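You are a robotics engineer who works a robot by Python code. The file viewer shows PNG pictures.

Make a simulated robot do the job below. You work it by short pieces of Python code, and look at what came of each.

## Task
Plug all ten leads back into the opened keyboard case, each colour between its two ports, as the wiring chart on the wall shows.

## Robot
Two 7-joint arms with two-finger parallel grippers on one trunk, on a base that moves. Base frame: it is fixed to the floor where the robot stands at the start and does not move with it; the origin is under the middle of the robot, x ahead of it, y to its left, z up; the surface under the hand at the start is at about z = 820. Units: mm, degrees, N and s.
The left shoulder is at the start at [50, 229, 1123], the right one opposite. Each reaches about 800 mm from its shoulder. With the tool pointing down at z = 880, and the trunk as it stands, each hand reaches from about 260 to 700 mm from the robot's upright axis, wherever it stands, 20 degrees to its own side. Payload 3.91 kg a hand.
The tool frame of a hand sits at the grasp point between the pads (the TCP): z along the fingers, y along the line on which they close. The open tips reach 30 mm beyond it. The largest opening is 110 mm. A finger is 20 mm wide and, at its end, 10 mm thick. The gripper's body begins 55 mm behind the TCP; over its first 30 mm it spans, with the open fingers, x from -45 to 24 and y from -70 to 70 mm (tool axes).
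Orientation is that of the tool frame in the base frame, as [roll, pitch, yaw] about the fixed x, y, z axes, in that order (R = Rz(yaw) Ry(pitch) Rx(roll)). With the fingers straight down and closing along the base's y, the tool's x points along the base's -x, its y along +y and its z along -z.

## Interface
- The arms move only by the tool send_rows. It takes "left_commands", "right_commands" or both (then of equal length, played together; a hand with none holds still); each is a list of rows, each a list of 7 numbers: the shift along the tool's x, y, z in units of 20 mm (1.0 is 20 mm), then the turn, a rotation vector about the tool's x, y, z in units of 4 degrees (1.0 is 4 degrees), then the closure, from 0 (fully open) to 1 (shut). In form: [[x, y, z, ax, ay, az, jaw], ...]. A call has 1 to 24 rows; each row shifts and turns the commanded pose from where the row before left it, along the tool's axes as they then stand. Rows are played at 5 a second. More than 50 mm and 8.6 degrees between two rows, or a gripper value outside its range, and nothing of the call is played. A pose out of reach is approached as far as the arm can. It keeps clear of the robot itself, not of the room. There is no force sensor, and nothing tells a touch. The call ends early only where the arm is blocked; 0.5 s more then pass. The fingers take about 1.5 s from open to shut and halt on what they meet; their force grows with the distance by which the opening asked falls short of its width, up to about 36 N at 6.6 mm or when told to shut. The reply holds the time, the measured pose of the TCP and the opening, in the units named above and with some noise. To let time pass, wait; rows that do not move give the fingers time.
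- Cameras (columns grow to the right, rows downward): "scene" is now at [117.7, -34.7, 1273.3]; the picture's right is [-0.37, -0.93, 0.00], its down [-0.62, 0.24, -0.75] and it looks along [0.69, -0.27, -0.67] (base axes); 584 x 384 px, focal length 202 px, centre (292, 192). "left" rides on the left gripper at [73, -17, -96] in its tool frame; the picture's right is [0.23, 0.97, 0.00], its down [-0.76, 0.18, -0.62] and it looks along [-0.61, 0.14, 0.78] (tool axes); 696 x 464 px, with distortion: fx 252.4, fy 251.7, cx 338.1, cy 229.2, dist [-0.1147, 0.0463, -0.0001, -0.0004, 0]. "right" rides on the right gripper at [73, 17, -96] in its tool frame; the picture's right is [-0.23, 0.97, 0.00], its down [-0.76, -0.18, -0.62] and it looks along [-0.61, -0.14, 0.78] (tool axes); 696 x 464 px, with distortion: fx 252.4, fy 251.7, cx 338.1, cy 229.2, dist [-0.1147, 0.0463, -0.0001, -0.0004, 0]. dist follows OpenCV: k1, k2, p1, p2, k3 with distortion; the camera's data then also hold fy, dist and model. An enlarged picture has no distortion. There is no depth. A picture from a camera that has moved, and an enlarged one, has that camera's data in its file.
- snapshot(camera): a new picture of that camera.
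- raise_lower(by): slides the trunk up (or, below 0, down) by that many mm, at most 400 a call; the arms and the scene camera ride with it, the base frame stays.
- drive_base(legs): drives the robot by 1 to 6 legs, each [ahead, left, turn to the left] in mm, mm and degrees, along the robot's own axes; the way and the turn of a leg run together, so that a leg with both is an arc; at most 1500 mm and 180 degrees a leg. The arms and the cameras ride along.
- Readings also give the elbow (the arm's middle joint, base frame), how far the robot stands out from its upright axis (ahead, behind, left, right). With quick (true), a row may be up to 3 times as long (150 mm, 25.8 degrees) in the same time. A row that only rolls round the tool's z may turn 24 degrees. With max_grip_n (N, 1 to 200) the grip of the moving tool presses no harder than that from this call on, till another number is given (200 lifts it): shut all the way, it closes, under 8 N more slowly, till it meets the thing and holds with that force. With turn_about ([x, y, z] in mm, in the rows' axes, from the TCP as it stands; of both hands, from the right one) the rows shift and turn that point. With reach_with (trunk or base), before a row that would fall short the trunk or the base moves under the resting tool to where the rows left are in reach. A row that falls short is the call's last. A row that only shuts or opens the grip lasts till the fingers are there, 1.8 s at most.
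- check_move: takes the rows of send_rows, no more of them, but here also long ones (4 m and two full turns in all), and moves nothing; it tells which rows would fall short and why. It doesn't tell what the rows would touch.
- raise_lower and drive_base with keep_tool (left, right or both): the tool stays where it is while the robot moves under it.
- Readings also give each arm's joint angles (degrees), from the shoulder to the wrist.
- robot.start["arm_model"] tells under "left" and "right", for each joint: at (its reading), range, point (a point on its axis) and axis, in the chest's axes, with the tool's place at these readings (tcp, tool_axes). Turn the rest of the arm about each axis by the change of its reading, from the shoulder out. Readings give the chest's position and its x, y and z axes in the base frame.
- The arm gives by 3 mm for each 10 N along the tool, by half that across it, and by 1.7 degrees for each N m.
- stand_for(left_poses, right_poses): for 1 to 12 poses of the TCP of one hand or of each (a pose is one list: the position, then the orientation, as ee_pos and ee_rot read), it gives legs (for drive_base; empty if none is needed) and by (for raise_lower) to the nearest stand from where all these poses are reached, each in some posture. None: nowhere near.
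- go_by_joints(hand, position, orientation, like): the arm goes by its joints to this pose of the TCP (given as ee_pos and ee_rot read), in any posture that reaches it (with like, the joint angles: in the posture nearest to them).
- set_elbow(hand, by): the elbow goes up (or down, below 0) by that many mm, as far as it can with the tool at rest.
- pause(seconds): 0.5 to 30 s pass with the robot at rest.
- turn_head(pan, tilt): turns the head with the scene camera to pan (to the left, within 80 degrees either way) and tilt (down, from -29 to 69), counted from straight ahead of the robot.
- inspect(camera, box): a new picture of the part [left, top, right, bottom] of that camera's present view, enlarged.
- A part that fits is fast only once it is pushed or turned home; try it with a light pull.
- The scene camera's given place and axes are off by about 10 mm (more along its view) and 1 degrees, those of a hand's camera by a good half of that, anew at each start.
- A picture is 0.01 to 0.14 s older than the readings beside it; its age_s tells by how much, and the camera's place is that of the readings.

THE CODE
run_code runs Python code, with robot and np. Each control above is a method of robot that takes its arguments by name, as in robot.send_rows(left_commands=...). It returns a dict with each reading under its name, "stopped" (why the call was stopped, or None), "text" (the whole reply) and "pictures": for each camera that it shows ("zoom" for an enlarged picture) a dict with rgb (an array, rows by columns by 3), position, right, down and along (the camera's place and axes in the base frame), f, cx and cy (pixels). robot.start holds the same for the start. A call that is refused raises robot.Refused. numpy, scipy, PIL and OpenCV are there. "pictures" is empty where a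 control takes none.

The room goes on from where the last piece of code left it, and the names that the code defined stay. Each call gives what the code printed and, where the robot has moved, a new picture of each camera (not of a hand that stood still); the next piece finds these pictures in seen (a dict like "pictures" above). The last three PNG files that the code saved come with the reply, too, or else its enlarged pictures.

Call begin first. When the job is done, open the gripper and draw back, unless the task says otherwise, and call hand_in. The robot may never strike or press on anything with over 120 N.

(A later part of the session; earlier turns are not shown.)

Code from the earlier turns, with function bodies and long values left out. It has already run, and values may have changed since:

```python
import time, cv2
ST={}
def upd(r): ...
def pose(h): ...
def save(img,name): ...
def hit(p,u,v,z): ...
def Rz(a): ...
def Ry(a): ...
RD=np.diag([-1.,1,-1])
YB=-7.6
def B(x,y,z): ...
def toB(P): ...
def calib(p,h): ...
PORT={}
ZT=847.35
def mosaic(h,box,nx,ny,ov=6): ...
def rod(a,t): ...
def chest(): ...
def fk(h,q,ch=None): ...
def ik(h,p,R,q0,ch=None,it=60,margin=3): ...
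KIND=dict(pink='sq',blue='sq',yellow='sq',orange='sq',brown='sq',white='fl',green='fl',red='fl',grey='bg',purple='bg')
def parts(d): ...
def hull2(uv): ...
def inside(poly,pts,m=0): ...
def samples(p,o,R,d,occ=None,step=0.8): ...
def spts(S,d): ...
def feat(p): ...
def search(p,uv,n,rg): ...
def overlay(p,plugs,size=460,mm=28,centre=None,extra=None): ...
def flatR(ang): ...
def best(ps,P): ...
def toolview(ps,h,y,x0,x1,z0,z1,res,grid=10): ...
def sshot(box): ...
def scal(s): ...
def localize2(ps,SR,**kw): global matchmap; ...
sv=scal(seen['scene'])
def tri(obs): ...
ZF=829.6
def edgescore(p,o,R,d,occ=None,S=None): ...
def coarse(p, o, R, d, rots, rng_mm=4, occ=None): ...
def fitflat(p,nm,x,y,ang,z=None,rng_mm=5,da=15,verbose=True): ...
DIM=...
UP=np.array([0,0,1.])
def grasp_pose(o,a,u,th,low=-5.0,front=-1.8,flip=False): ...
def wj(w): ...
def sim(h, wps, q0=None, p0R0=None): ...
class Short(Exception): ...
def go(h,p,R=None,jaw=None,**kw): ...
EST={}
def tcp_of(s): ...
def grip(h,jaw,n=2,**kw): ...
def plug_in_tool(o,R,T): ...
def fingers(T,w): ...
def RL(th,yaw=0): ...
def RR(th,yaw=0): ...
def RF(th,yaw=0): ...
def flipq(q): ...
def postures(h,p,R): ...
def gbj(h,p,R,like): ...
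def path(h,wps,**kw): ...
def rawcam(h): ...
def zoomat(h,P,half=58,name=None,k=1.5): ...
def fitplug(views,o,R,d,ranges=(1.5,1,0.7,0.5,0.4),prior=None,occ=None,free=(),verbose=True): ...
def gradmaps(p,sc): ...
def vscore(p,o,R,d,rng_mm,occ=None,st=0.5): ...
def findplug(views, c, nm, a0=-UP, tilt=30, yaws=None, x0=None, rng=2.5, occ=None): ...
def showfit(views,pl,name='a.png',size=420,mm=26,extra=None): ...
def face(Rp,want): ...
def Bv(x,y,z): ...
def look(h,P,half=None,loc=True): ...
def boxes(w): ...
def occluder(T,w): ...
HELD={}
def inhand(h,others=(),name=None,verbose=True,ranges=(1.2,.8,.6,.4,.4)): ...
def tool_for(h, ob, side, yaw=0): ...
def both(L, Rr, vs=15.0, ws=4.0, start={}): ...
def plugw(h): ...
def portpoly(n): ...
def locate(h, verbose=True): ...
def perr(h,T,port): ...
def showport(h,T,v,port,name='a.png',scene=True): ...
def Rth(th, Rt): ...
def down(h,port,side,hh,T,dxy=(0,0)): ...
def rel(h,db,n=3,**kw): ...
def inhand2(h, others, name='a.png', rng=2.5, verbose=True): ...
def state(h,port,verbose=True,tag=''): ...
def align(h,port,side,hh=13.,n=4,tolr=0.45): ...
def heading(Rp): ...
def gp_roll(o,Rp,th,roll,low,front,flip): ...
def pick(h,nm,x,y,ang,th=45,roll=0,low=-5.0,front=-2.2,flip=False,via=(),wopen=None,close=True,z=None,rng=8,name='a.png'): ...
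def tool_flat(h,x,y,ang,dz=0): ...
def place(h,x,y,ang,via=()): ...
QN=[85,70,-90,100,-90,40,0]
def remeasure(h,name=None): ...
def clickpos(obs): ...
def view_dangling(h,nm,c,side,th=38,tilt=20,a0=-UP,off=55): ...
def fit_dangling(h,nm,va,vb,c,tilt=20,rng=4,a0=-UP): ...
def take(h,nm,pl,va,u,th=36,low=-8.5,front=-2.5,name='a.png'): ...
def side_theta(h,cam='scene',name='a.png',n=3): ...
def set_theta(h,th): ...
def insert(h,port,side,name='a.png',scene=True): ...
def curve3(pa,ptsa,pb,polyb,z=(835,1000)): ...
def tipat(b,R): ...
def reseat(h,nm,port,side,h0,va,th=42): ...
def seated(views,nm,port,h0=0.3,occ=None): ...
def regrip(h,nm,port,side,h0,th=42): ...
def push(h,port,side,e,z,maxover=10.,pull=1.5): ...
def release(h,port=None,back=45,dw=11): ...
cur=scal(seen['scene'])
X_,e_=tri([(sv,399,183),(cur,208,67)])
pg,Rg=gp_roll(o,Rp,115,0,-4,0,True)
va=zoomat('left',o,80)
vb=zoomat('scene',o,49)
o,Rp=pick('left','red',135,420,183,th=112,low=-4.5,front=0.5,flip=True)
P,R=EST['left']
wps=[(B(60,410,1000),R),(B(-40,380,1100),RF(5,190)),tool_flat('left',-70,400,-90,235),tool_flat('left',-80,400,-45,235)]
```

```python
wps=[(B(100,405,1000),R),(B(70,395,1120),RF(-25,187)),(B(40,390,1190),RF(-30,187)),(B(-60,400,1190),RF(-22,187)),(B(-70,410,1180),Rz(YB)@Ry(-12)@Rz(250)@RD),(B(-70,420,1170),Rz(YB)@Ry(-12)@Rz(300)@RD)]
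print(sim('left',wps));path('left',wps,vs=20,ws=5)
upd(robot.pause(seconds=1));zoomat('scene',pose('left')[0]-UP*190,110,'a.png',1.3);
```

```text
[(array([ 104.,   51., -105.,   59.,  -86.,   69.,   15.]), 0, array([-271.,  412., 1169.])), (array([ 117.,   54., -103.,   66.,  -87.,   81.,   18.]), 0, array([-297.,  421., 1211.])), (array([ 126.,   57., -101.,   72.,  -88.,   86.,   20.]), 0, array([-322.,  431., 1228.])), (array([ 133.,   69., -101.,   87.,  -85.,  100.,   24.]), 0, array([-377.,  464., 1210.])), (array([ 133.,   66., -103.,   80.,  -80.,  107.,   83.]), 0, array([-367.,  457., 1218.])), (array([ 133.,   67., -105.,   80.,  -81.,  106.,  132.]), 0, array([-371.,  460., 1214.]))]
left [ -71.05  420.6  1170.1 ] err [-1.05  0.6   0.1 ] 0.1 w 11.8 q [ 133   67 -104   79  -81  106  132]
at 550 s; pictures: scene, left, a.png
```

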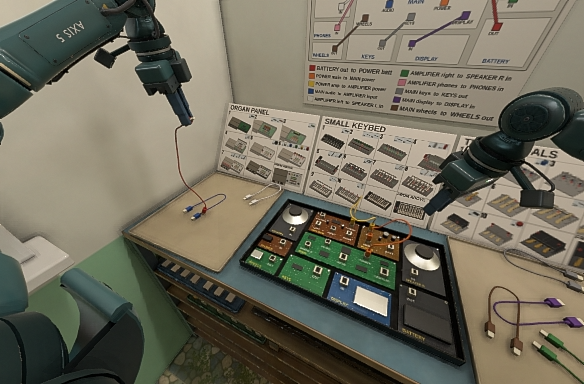

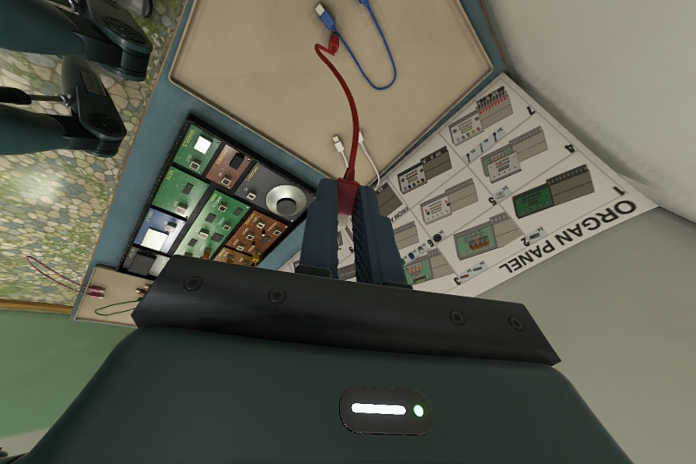

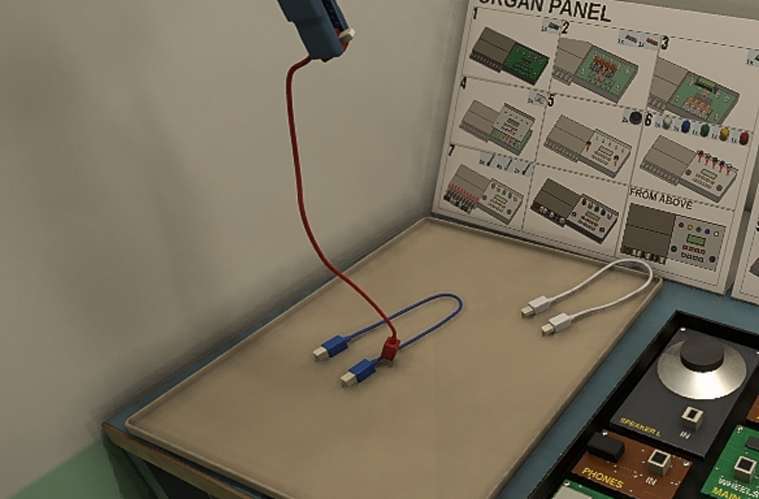

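```python
P,R=pose('left')
via=[(B(-170,380,1175),R),(B(-160,370,1120),R),(B(-110,350,1020),R),tool_flat('left',-50,345,-55,80)]
print(sim('left',via+[tool_flat('left',-30,345,-55,0)]))
place('left',-30,345,-55,via=via)
zoomat('scene',B(-80,400,840),80,'b.png',1.3);
```

```text
[(array([ 158.,   79., -120.,  104.,  -74.,  112.,  145.]), 0, array([-438.,  482., 1194.])), (array([ 154.,   83., -123.,  111.,  -78.,  105.,  147.]), 0, array([-441.,  487., 1171.])), (array([ 141.,   78., -132.,  112.,  -84.,   85.,  150.]), 0, array([-418.,  482., 1176.])), (array([ 118.,   45., -138.,   84.,  -76.,   87.,  153.]), 0, array([-268.,  391., 1221.])), (array([ 106.,   40., -138.,   75.,  -77.,   78.,  152.]), 0, array([-236.,  371., 1180.]))]
left [-27.81 343.03 876.4 ] err [ 1.11 -1.07  0.49] 0.2 w 11.8 q [ 101   45 -123   76  -86   88  153]
left [-28.38 345.78 856.1 ] err [ 0.54  1.68 -0.41] 0.3 w 11.8 q [  99   45 -123   75  -87   85  153]
left width 24.7
at 563 s; pictures: scene, left, b.png
```

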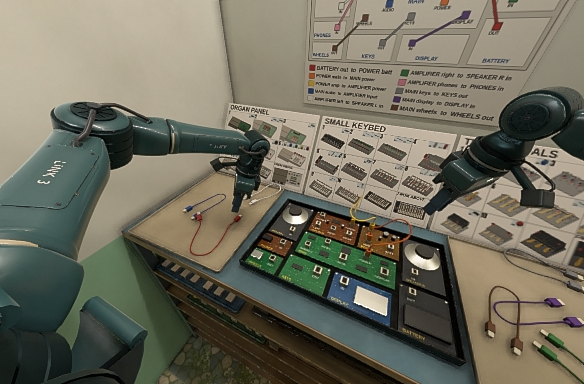

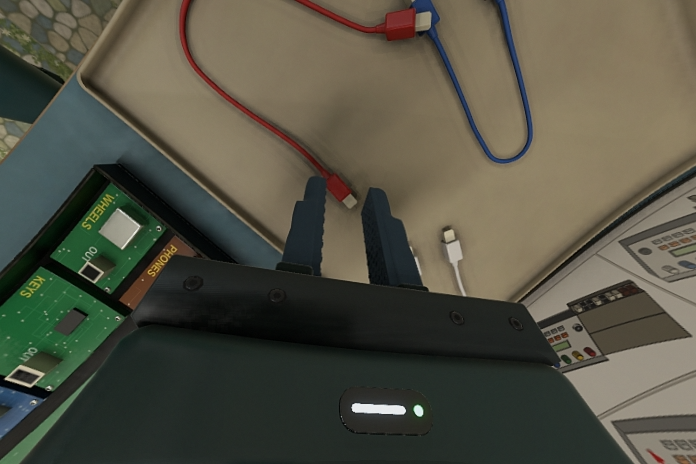

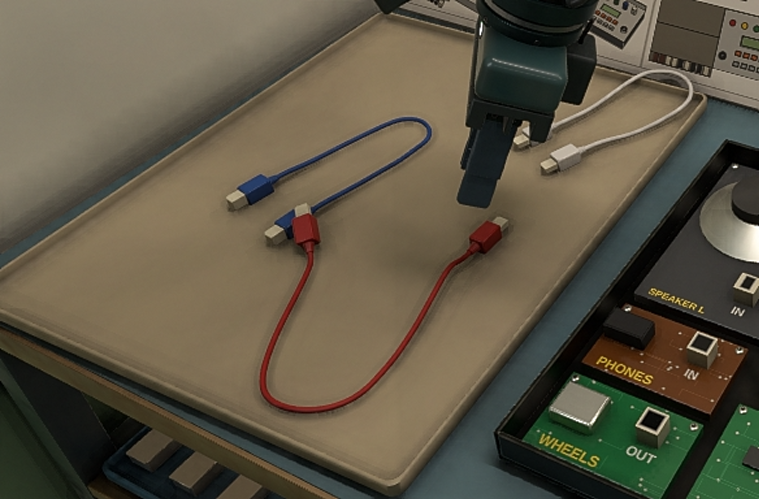

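```python
lp=calib(seen['left'],'left');c=hit(lp,337,187,ZF+3);c[2]=ZF;print(toB(c))
va=zoomat('left',c,58);vb=zoomat('scene',c,49)
pl=findplug([va,vb],c,'red',flatR(-15)[:,2],20,x0=flatR(-15)[:,0],rng=4);showfit([va,vb],pl,size=400,mm=26);print(heading(pl[1]))
```

```text
[-34.7  352.85 829.6 ]
fit n 147 inl 0.92 med 0.057 sd [0.2  0.08 0.86 0.65 1.03 0.3 ] off [ 0.18 -0.11  0.09]
red o [-24.73 352.26 831.28] axis [ 1.   -0.03  0.01] x [ 0.03  1.   -0.07] score 0.89
-1.727911580872729
at 563 s; pictures: a.png
```

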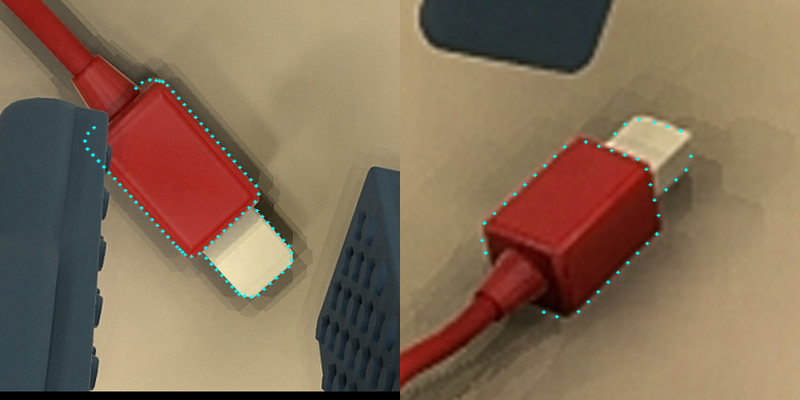

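```python
via=[(B(-50,340,960),RF(0,250)),(B(-50,340,960),RF(0,180))]
o,Rp=pick('left','red',-25,352.5,-2,th=42,via=via,rng=4)
P,R=EST['left'];path('left',[(P+UP*40,R)],vs=10,start=EST['left'])
def remeasure(h,name=None,bias=1.2):
    th0=np.degrees(np.arctan2(HELD[h]['R'][0,2],HELD[h]['R'][2,2]))
    ot,Rt,vs,q=inhand(h,(),name);th=np.degrees(np.arctan2(Rt[0,2],Rt[2,2]));HELD[h].update(o=ot,R=Rth(th,Rt))
    th2=(th-bias+th0)/2 if abs(th-bias-th0)<3 else th-bias
    set_theta(h,th2);print('theta used %.1f'%th2)
remeasure('left')
wps=[(B(-90,380,1000),RF(-30,180)),(B(-110,380,1130),RF(-10,180)),(B(-110,330,1210),RF(-10,190)),(B(-110,180,1220),RF(12,230)),(B(-120,60,1210),RL(42,-10))]
print(sim('left',wps));
go('right',B(-100,-260,1030),RR(35))
path('left',wps,vs=20,ws=5)
upd(robot.turn_head(pan=5,tilt=35));upd(robot.pause(seconds=3))
b=zoomat('scene',B(-140,20,1020),125,'b.png',1.4)
```

```text
left [-63.59 355.61 904.1 ] err [-1.03  1.8   1.33] 0.6 w 39.5 q [  98   90 -117  121 -138   37   53]
red [-25.38 354.16 829.35] ang -2.0 score 0.90 inl 0.76
red [-24.92 353.57 829.36] ang -2.1 score 0.93 inl 0.94
left [-54.74 355.08 851.2 ] err [0.31 0.43 0.38] 0.4 w 23.5 q [  90   85 -120  115 -153   29   68]
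left width 11.7
left [-56.51 354.74 890.7 ] err [-1.46  0.1  -0.12] 0.4 w 11.7 q [  94   88 -116  118 -141   34   56]
fit n 82 inl 0.95 med 0.058 sd [0.22 0.16 0.62 0.62 0.85 0.35] off []
left in hand [ 3.86 -0.34 36.68] tip [10.73 -0.3  44.23] theta 42.3 n [-0.   -1.    0.01] loc [None]
theta used 41.5
[(array([ 110.,   91., -102.,  117., -100.,   70.,   27.]), 0, array([-461.,  492., 1125.])), (array([122.,  75., -92.,  98., -82., 108.,  24.]), 0, array([-391.,  477., 1176.])), (array([ 143.,   62., -109.,   92.,  -71.,  110.,   39.]), 0, array([-374.,  448., 1250.])), (array([ 139.,   42., -111.,   84.,  -44.,  108.,   94.]), 0, array([-312.,  378., 1303.])), (array([ 135.,   45., -109.,   96.,  -25.,   75.,  126.]), 0, array([-307.,  390., 1283.]))]
right [ -99.09 -261.5  1028.7 ] err [ 0.91 -1.5  -1.3 ] 0.2 w 19.8 q [ 86  66 -75 108 118 -78 -48]
left [-118.11   61.02 1211.  ] err [1.89 1.02 1.  ] 0.3 w 11.7 q [ 138   44 -113   95  -22   74  124]
at 591 s; pictures: scene, right, left, a.png, b.png
```

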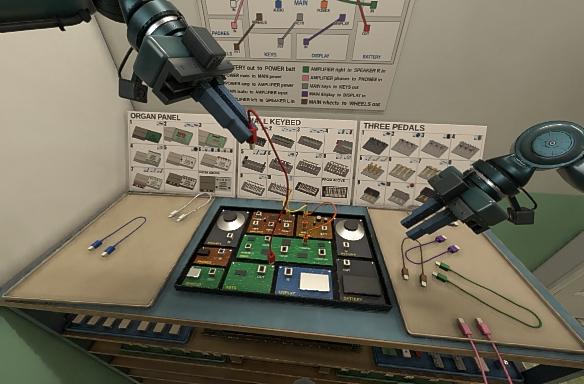

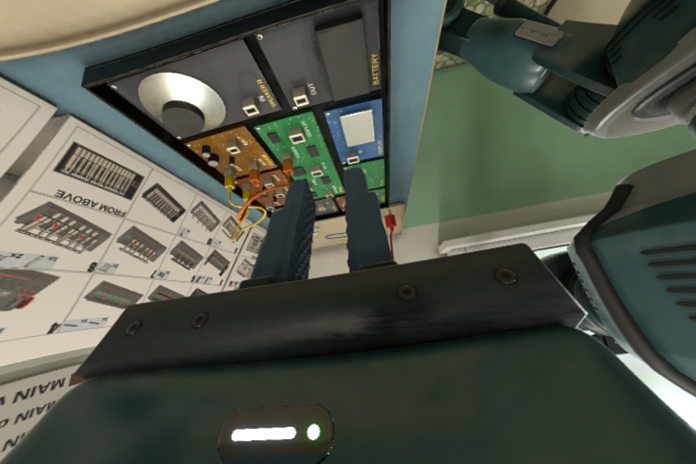

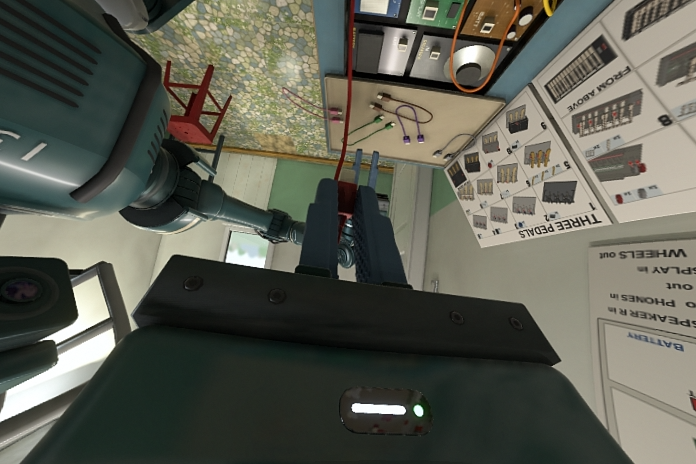

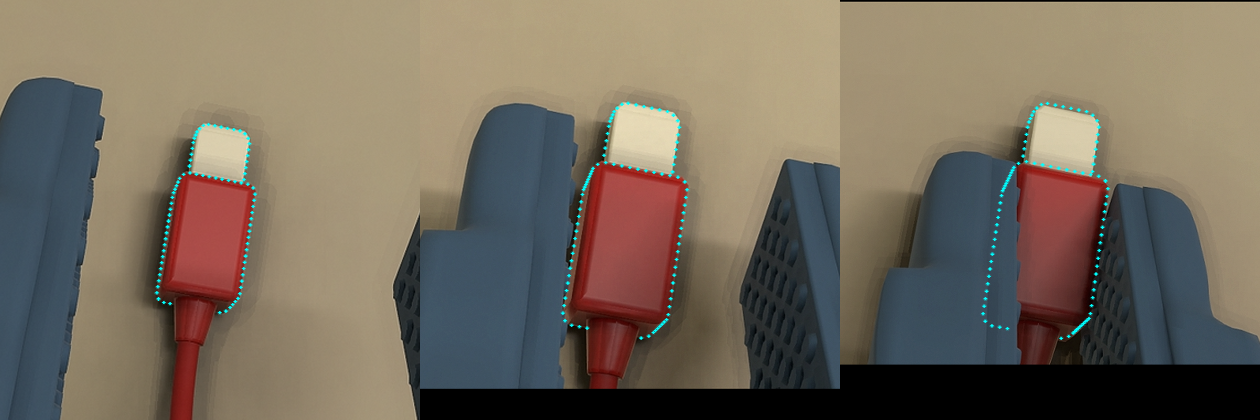

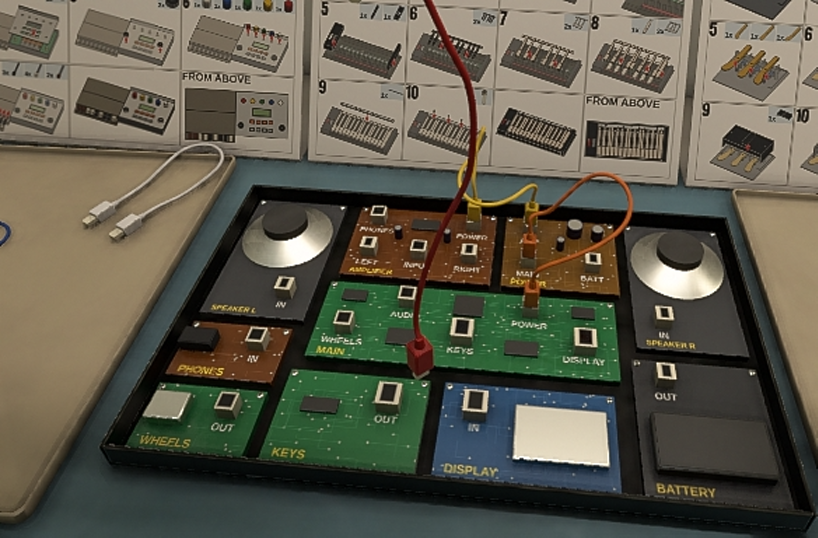

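```python
rp=calib(seen['right'],'right')
c=clickpos([(b,420/1.4,356/1.4),(rp,390,221)])
va,vb=view_dangling('right','red',c,(0,-1),th=40)
pl=fit_dangling('right','red',va,vb,c,rng=6)
```

```text
plug at [-146.57   16.2   950.8 ] [0.1 0.1]
right [-146.13  -56.32  986.2 ] err [ 0.43  0.4  -0.48] 0.6 w 44.8 q [ 86  41 -83 119  99 -56 -15]
fit n 190 inl 0.86 med 0.105 sd [0.08 0.22 0.1  0.67 0.4  1.49] off [-0.02 -0.03 -0.02]
red o [-146.16   15.08  940.81] axis [-0.01 -0.01 -1.  ] x [ 0.67 -0.74  0.01] score 0.96
at 595 s; pictures: scene, right, a.png
```

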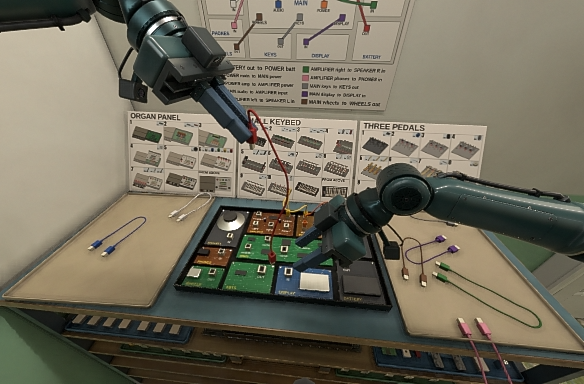

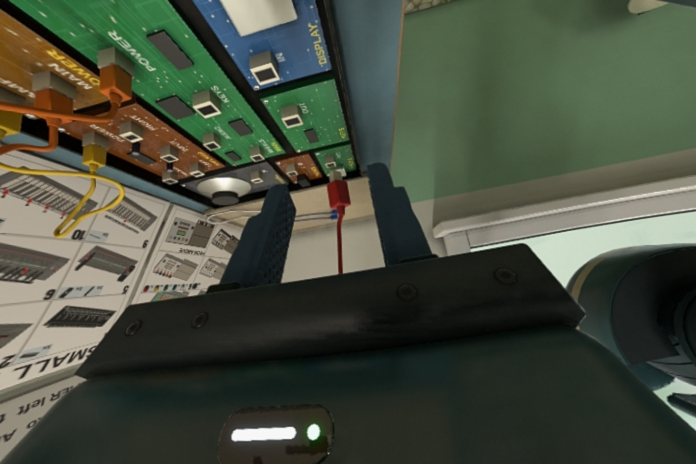

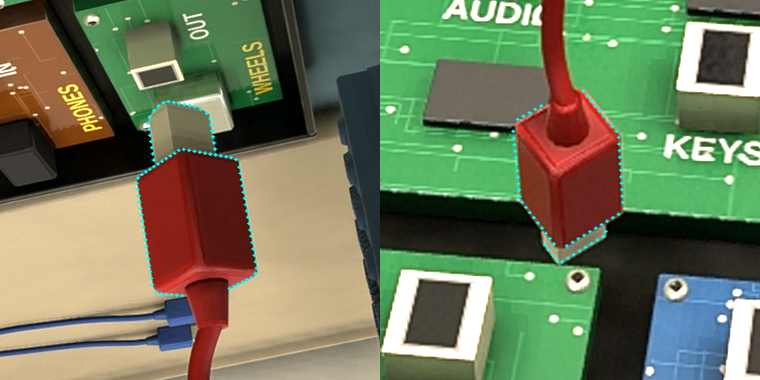

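```python
u=pl[1][:,1]*np.sign(pl[1][:,1]@Bv(-1,-1,0));print(u@Rz(YB))
take('right','red',pl,va,u,th=38)
```

```text
[-0.74 -0.67  0.01]
moved [ 0.02 -0.04 -0.19] score 0.92 inl 0.98
expected [ 6.18 -0.08 35.02]
right width 11.4
fit n 87 inl 0.84 med 0.079 sd [0.51 0.24 0.31 0.49 0.72 0.6 ] off []
right in hand [ 6.12 -0.1  34.89] tip [12.57 -0.15 42.8 ] theta 39.2 n [ 0.   -1.   -0.01] loc [0.15]
theta used 37.8
at 602 s; pictures: scene, right, a.png
```

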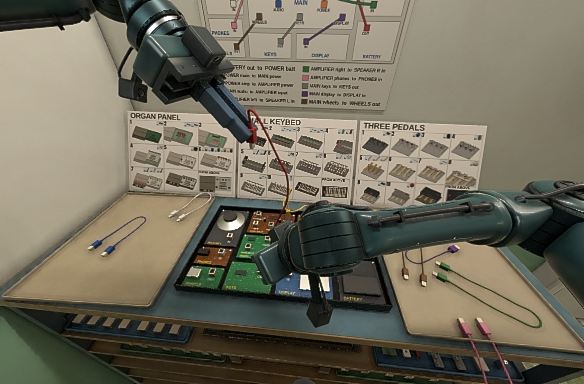

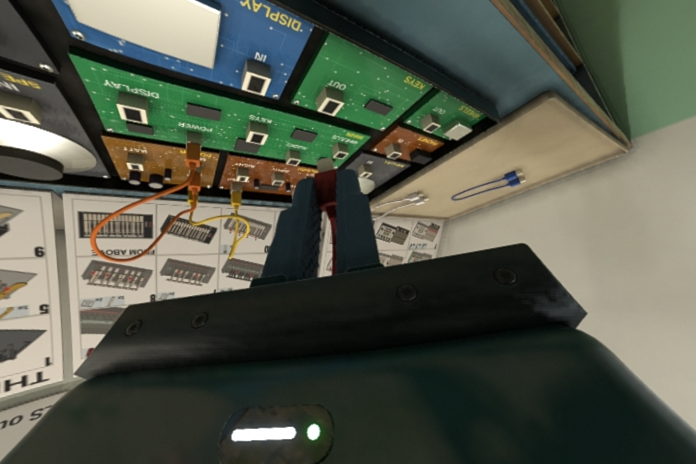

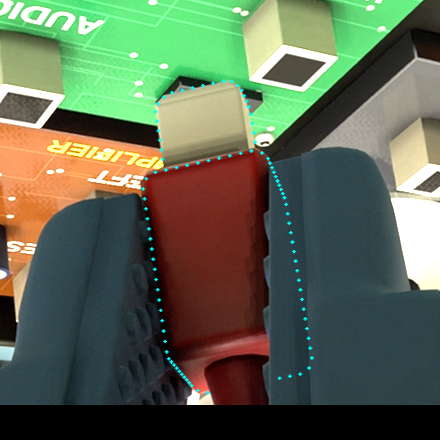

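```python
pt=PORT['red1']
L=[tool_for('left',(-130,10,1090),(0,1)),tool_for('left',(-120,-50,1020),(0,1)),tool_for('left',(-105,-70,970),(0,1)),tool_for('left',(-100,-60,955),(0,1))]
Rr=[tool_for('right',(-130,-130,970),(0,-1)),tool_for('right',(-30,-215,960),(0,-1)),tool_for('right',(52,-190,905),(0,-1)),tool_for('right',(pt['x'],pt['y']-25,ZT+30),(0,-1))]
print(sim('left',L),sim('right',Rr))
both(L,Rr)
upd(robot.turn_head(pan=-10,tilt=45));upd(robot.pause(seconds=1))
zoomat('scene',B(-10,-120,900),85,'b.png',1.4);
```

```text
[(array([ 137.,   46., -122.,  112.,  -31.,   52.,  134.]), 0, array([-314.,  394., 1283.])), (array([ 129.,   35., -124.,  113.,  -34.,   37.,  135.]), 0, array([-264.,  347., 1279.])), (array([ 122.,   30., -125.,  110.,  -37.,   31.,  134.]), 0, array([-234.,  323., 1259.])), (array([ 120.,   31., -126.,  109.,  -37.,   30.,  132.]), 0, array([-232.,  329., 1248.]))] [(array([ 90.,  56., -84., 119., 111., -62., -31.]), 0, array([-281., -521., 1124.])), (array([ 87.,  55., -82.,  93., 119., -72., -55.]), 0, array([-277., -517., 1115.])), (array([ 83.,  38., -84.,  68., 118., -72., -67.]), 0, array([-219., -453., 1093.])), (array([ 81.,  33., -86.,  69., 116., -66., -62.]), 0, array([-205., -427., 1080.]))]
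left [-100.63  -40.46  983.2 ] err [-0.94 -1.86 -1.81] q [ 118   31 -126  109  -38   30  132]
right [  46.43 -149.88  907.7 ] err [-1.85 -0.83 -0.96] q [ 78  32 -82  69 113 -67 -62]
at 612 s; pictures: scene, right, left, b.png
```

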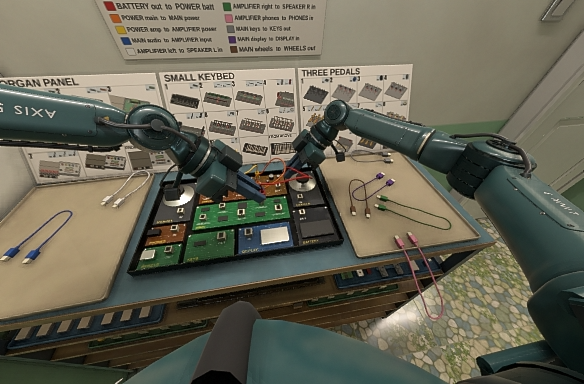

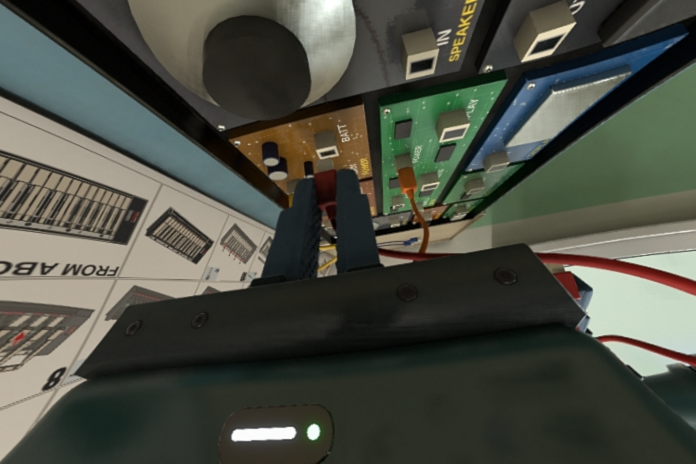

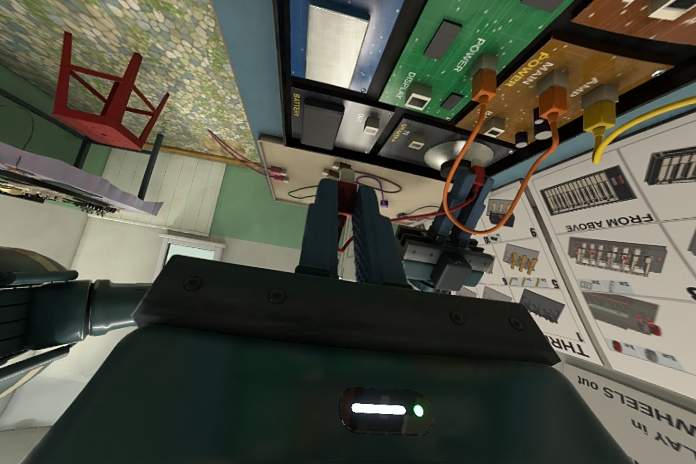

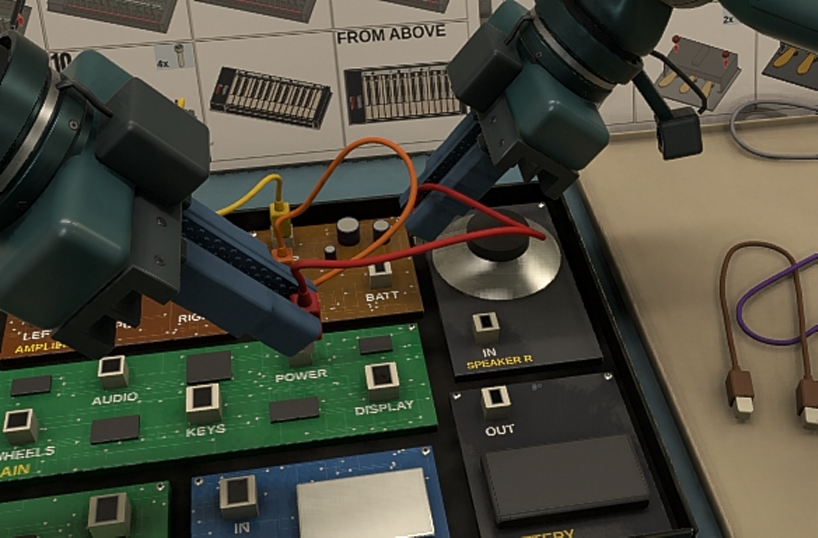

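```python
path('right',[tool_for('right',(pt['x'],pt['y'],ZT+22),(0,-1))],vs=8,ws=3);upd(robot.pause(seconds=0.5))
insert('right','red1',(0,-1))
```

```text
right [  49.96 -124.18  899.8 ] err [ 1.69 -0.14 -0.86] 0.4 w 11.4 q [ 77  29 -82  67 111 -66 -60]
  align tip (0.14 -0.14) h 21.80 tilt (-0.1 0.3)
  align tip (0.28 -0.21) h 13.74 tilt (-0.2 -0.3)
  enter tip (0.45 -0.12) h 8.01 tilt (-0.2 -0.1)
  push cmd 3.0 tip (0.16 -0.13) h 5.94 tilt (-0.2 -0.3)
  push cmd 0.0 tip (0.20 -0.09) h 4.91 tilt (-0.2 -0.1)
  push cmd -3.0 tip (0.27 -0.04) h 2.45 tilt (-0.1 -0.0)
  push cmd -6.0 tip (0.27 0.02) h 0.11 tilt (-0.1 -0.0)
  push cmd -7.5 tip (0.30 0.04) h 0.03 tilt (0.1 0.1)
  pull tip (0.25 -0.02) h 0.04 tilt (-0.3 -0.2)
at 628 s; pictures: scene, right, a.png
```

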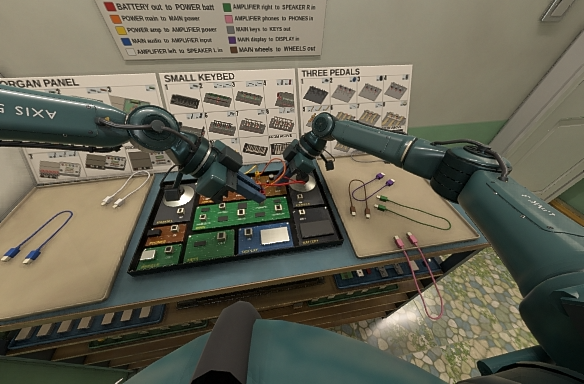

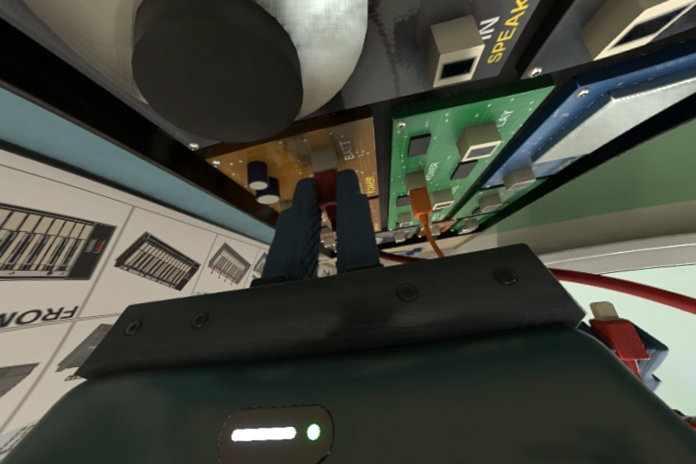

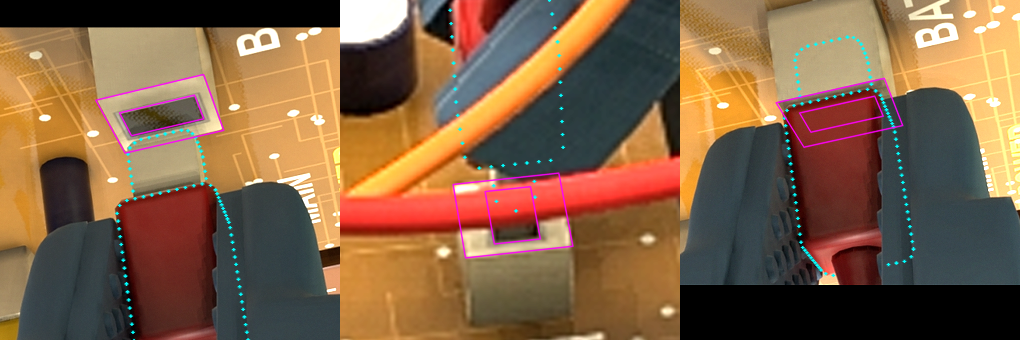

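```python
release('right','red1',back=25)
P,R=pose('right');path('right',[(P+Bv(15,-45,10),R)],vs=8)
a=zoomat('scene',B(-10,-150,900),70);b=zoomat('left',B(0,-170,910),100)
save(np.hstack([cv2.resize(a['rgb'],(700,460)),b['rgb'][:460]]),'a.png')
```

```text
right width 23.4
jump on release [ 1.06  1.   -1.12]
red1 shoulder [ 0.21 -0.02  0.13] tilt [-0.47 -0.13] inl 0.92
right [  63.35 -213.19  928.4 ] err [-1.51  0.59  1.  ] 0.0 w 23.4 q [ 80  36 -80  62 116 -74 -69]
at 634 s; pictures: scene, right, s.png, a.png
```

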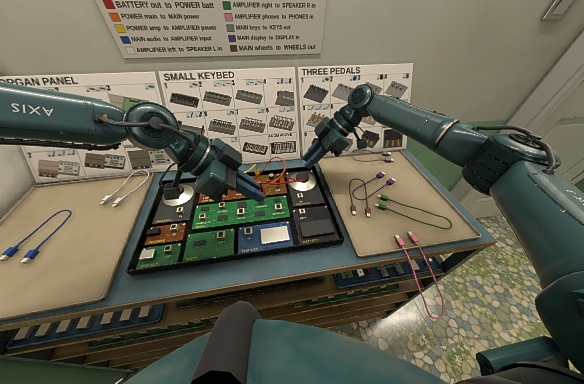

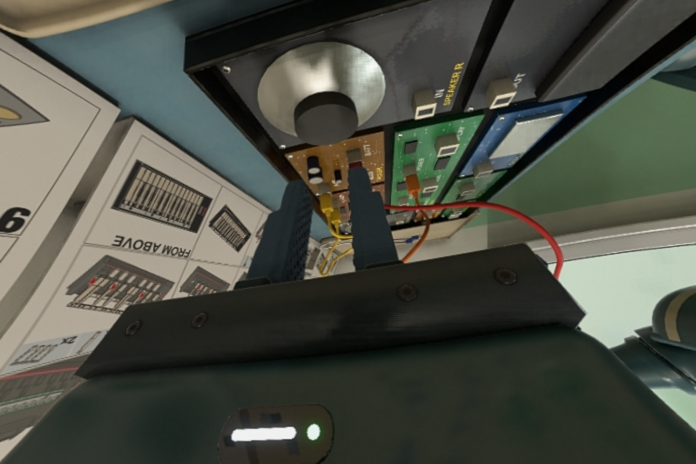

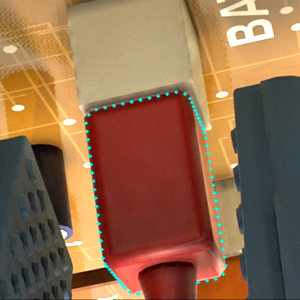

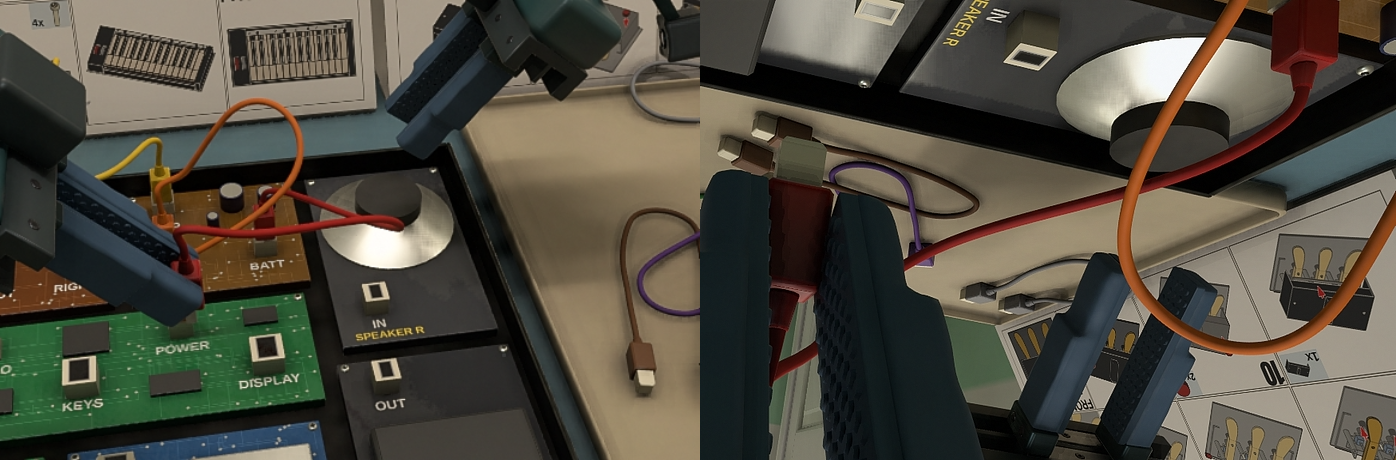

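```python
go('right',B(-20,-370,1000),RR(38),jaw=wj(70))
pt=PORT['red2']
wps=[tool_for('left',(-100,-130,920),(0,1)),tool_for('left',(-92,-159,ZT+30),(0,1)),tool_for('left',(pt['x'],pt['y'],ZT+24),(0,1))]
print(sim('left',wps));path('left',wps,vs=10,ws=3);upd(robot.pause(seconds=0.5))
r=inhand2('left',('scene','right'),'a.png')
zoomat('scene',B(-30,-150,890),80,'b.png',1.3);
```

```text
right [ -20.18 -369.72  997.5 ] err [-0.18  0.28 -2.5 ] 0.3 w 70.0 q [ 81  63 -74  78 121 -86 -74]
[(array([ 113.,   17., -126.,  103.,  -39.,   22.,  137.]), 0, array([-196.,  260., 1242.])), (array([ 107.,   11., -127.,   96.,  -40.,   19.,  136.]), 0, array([-179.,  227., 1211.])), (array([ 103.,   11., -124.,   89.,  -40.,   23.,  133.]), 0, array([-174.,  227., 1192.]))]
left [ -67.26 -137.1   902.5 ] err [-0.41  0.95  1.14] 0.2 w 11.7 q [ 105   11 -125   90  -38   23  132]
fit n 82 inl 0.94 med 0.043 sd [0.05 0.57 0.23 0.79 0.29 0.59] off []
left in hand [ 4.07 -0.34 36.47] tip [11.05 -0.31 43.9 ] theta 43.2 n [-0.   -1.    0.01] loc [0.15]
depth shift -0.25 per view [-0.5   0.25] [0.99 0.83] loc [0.15, 0.15, 0.15]
fit n 189 inl 0.91 med 0.072 sd [0.06 0.26 0.1  0.92 0.25 0.48] off [ 0.    0.01 -0.   -0.05 -0.01 -0.02]
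left 2-view in hand [ 4.1  -0.39 36.38] theta 42.4
at 640 s; pictures: scene, right, left, a.png, b.png
```

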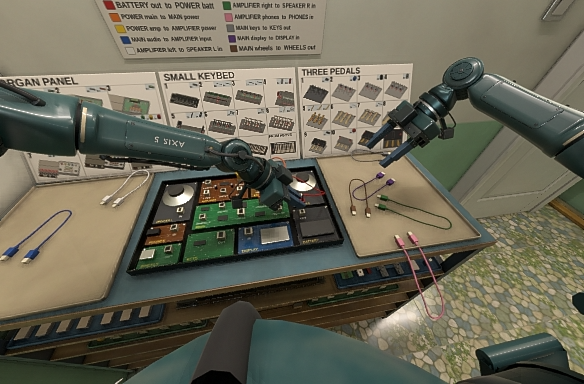

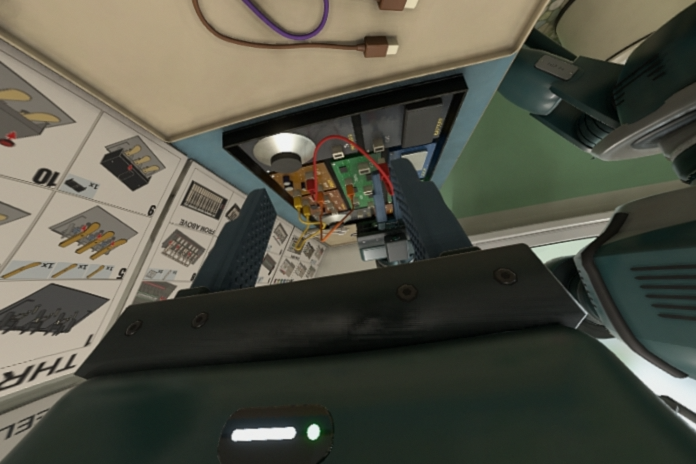

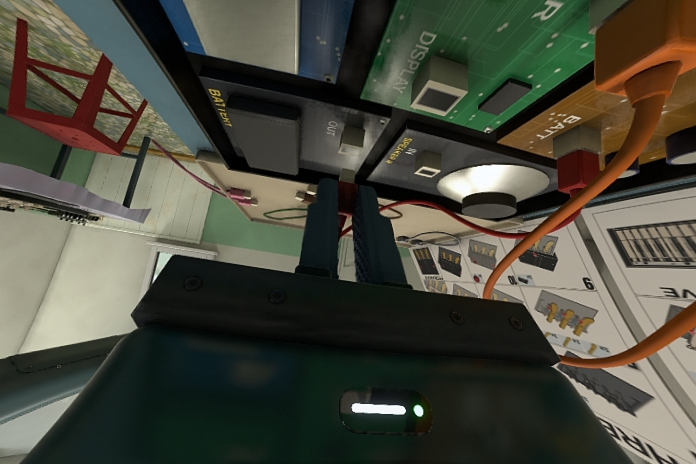

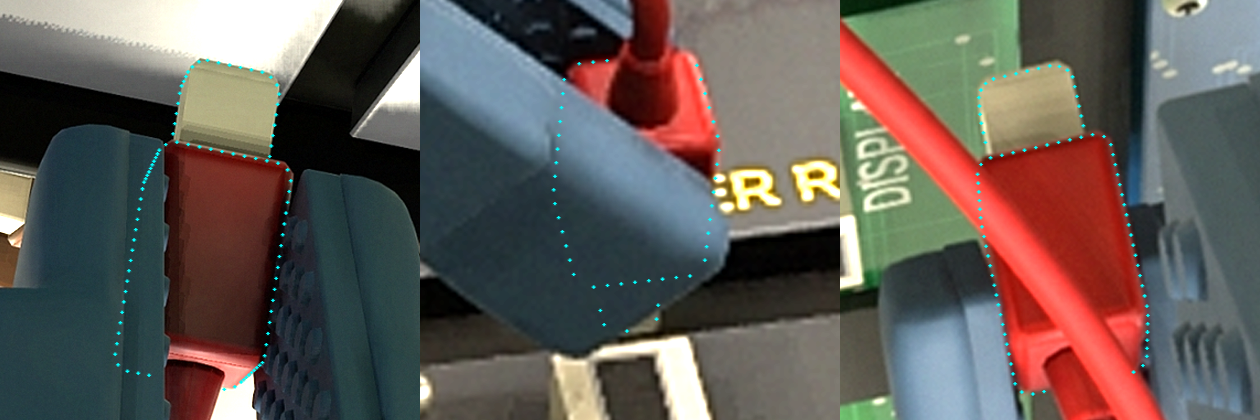

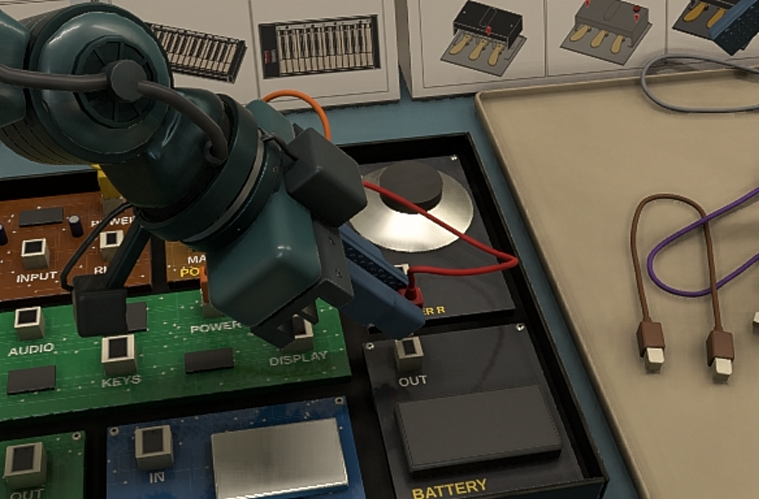

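```python
HELD['left'].update(o=r[0],R=Rth(41.8,r[1]))
insert('left','red2',(0,1))
release('left','red2')
zoomat('scene',B(-20,-130,890),80,'b.png',1.3);
```

```text
align tip (0.12 1.95) h 24.78 tilt (0.2 0.4)
  align tip (0.26 0.27) h 13.02 tilt (0.1 0.4)
  enter tip (0.36 0.16) h 8.03 tilt (0.2 0.2)
  push cmd 3.0 tip (0.24 0.15) h 5.73 tilt (0.2 0.1)
  push cmd 0.0 tip (0.30 0.13) h 4.83 tilt (0.3 0.1)
  push cmd -3.0 tip (0.34 0.12) h 1.75 tilt (0.2 0.0)
  push cmd -6.0 tip (0.37 0.11) h 0.15 tilt (0.1 0.1)
  push cmd -7.5 tip (0.38 0.09) h 0.12 tilt (0.2 -0.0)
  pull tip (0.35 0.22) h 0.15 tilt (0.1 0.3)
left width 23.6
jump on release [ 0.28 -0.21 -0.46]
red2 shoulder [0.23 0.03 0.19] tilt [-0.61 -0.05] inl 0.94
at 658 s; pictures: scene, left, a.png, s.png, b.png
```

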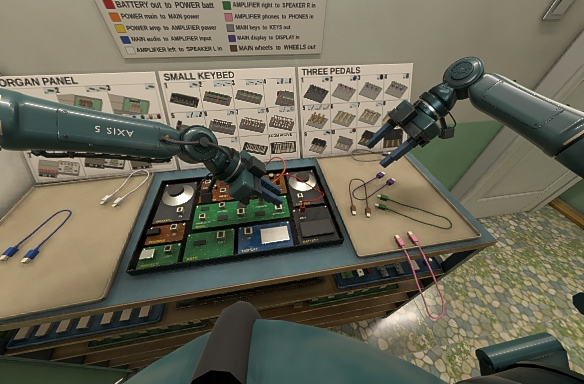

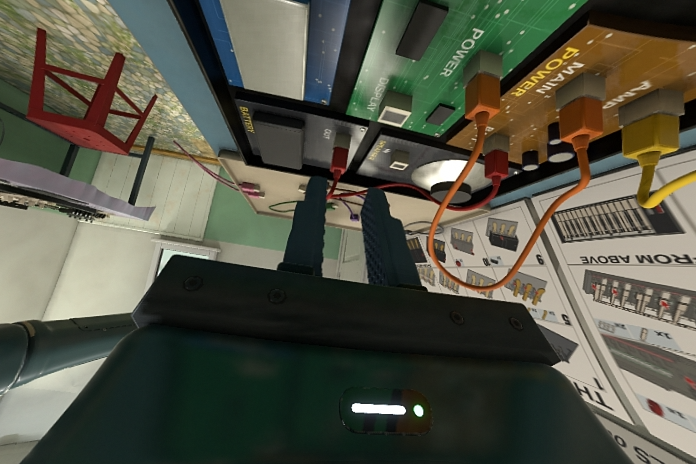

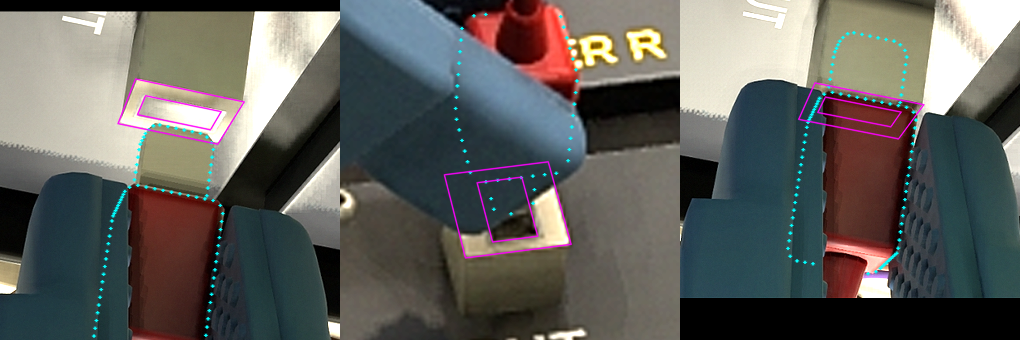

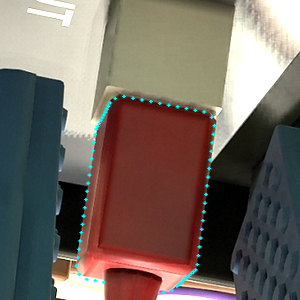

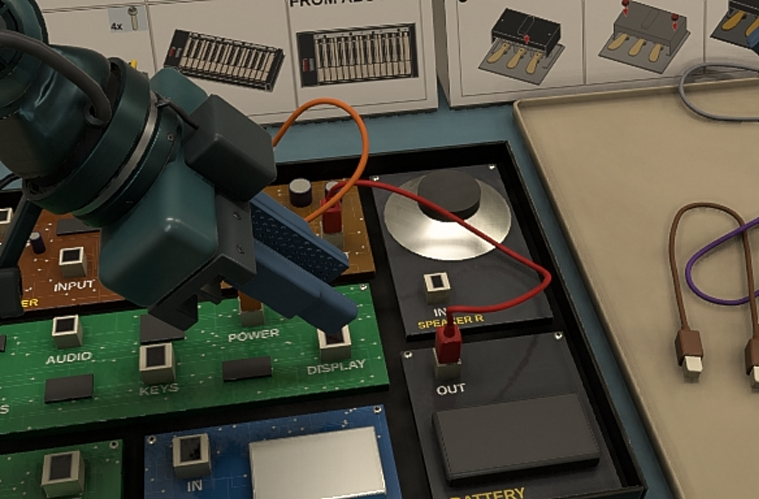

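```python
P,R=pose('left');path('left',[(P+Bv(-30,30,50),R),(B(-110,200,1040),RL(38))],vs=20)
pg,Rg=gp_roll(B(-71,-387,ZF),flatR(55),42,0,-5,-2.2,False)
print(postures('right',pg,Rg))
go('right',B(-90,-400,1050),RF(0,60))
gbj('right',pg+UP*170,Rg,QN)
upd(robot.turn_head(pan=-35,tilt=40))
o,Rp=pick('right','green',-71,-387,55,th=42,rng=4)
P,R=EST['right'];path('right',[(P+UP*40,R)],vs=10,start=EST['right']);remeasure('right')
```

```text
left [-111.6   201.31 1039.9 ] err [-1.6   1.31 -0.1 ] 0.6 w 23.6 q [ 126   70 -122  108  -45   69  117]
[(array([ 68.,  86., -94., 101., -44.,  36., -75.]), 0, array([-434., -585., 1109.])), (array([ 69.,  86., -95., 101., 136., -36., 105.]), 0, array([-434., -585., 1109.])), (array([  76.,   86., -103.,  101.,  -43.,   35.,  -75.]), 0, array([-433., -585., 1111.]))]
right [ -89.45 -400.25 1051.8 ] err [ 0.55 -0.25  1.8 ] 0.1 w 70.0 q [  97   66  -78  101   97 -108  -24]
right [ -87.13 -412.35 1021.6 ] q [ 96  92 -91 107 -55  59 -49] None
right [ -94.21 -416.72  902.8 ] err [-1.65  1.07  0.03] 0.3 w 40.3 q [  83   91 -101  105  -49   42  -66]
green [ -70.82 -386.89  829.35] ang 55.4 score 0.85 inl 0.75
green [ -71.21 -387.12  829.36] ang 55.4 score 0.83 inl 0.91
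right [ -88.14 -411.57  850.2 ] err [ 0.21  0.36 -0.63] 0.2 w 23.3 q [  77   86 -104  100  -43   36  -76]
right width 11.6
right [ -89.01 -411.89  891.3 ] err [-0.65  0.04  0.47] 0.2 w 11.6 q [  80   89 -100  104  -48   40  -68]
fit n 84 inl 0.85 med 0.062 sd [0.12 0.26 0.59 0.74 0.72 0.38] off []
right in hand [ 4.09 -0.01 36.54] tip [11.06  0.02 43.99] theta 43.1 n [ 0.01 -1.   -0.  ] loc [None]
theta used 41.9
at 677 s; pictures: scene, right, left, a.png
```

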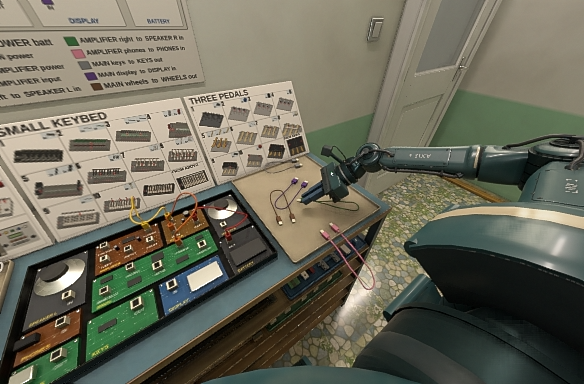

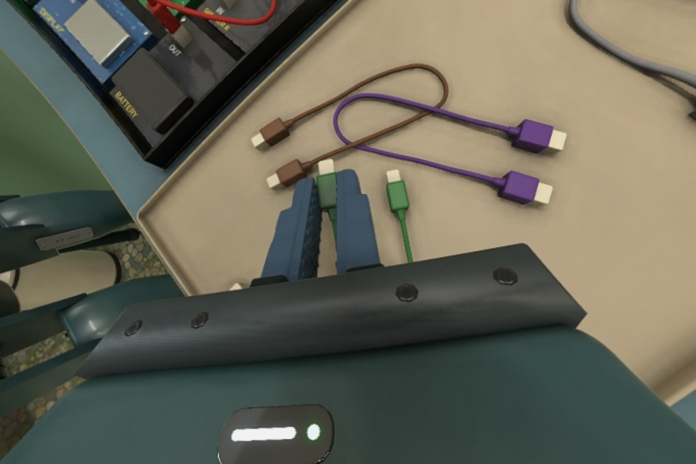

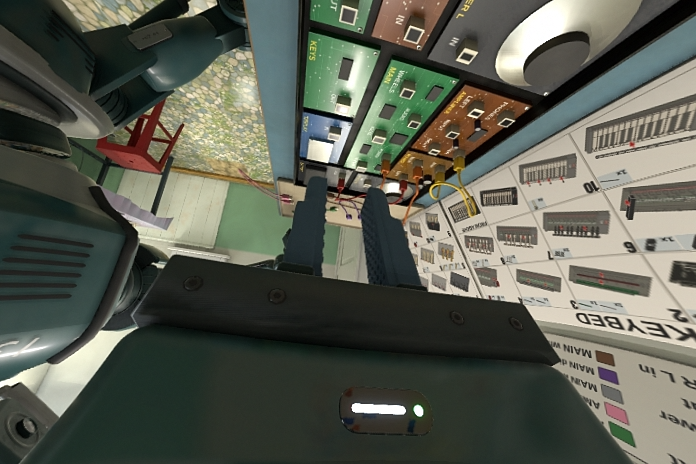

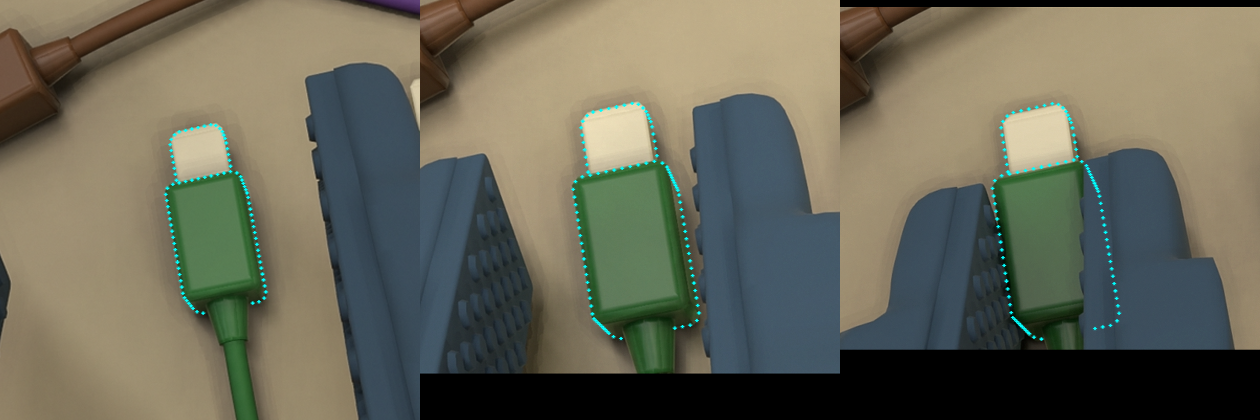

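```python
P,R=EST['right']
path('right',[(B(-80,-440,1000),R)],vs=15)
upd(robot.raise_lower(by=120));print(ST['chest position'],toB(pose('right')[0]))
wps=[(B(-60,-440,1230),RF(-35,236)),(B(-50,-420,1330),RF(-20,215))]
print(sim('right',wps));path('right',wps,vs=15,ws=4)
upd(robot.pause(seconds=1));zoomat('scene',pose('right')[0]-UP*260,130,'a.png',1.3);
```

```text
right [ -78.75 -440.38 1000.  ] err [ 1.25 -0.38  0.  ] 0.2 w 11.6 q [ 88  91 -88 100 -52  59 -57]
[114.4, -203.2, 1245.9] [ -78.09 -440.8  1120.8 ]
[(array([ 99.,  78., -75.,  91., -65.,  87., -38.]), 0, array([-392., -576., 1264.])), (array([114.,  61., -74.,  82., -78., 109.,  -8.]), 0, array([-323., -538., 1320.]))]
right [ -51.34 -418.97 1328.2 ] err [-1.34  1.03 -1.8 ] 0.4 w 11.6 q [117  62 -77  82 -77 107  -8]
at 687 s; pictures: scene, right, left, a.png
```

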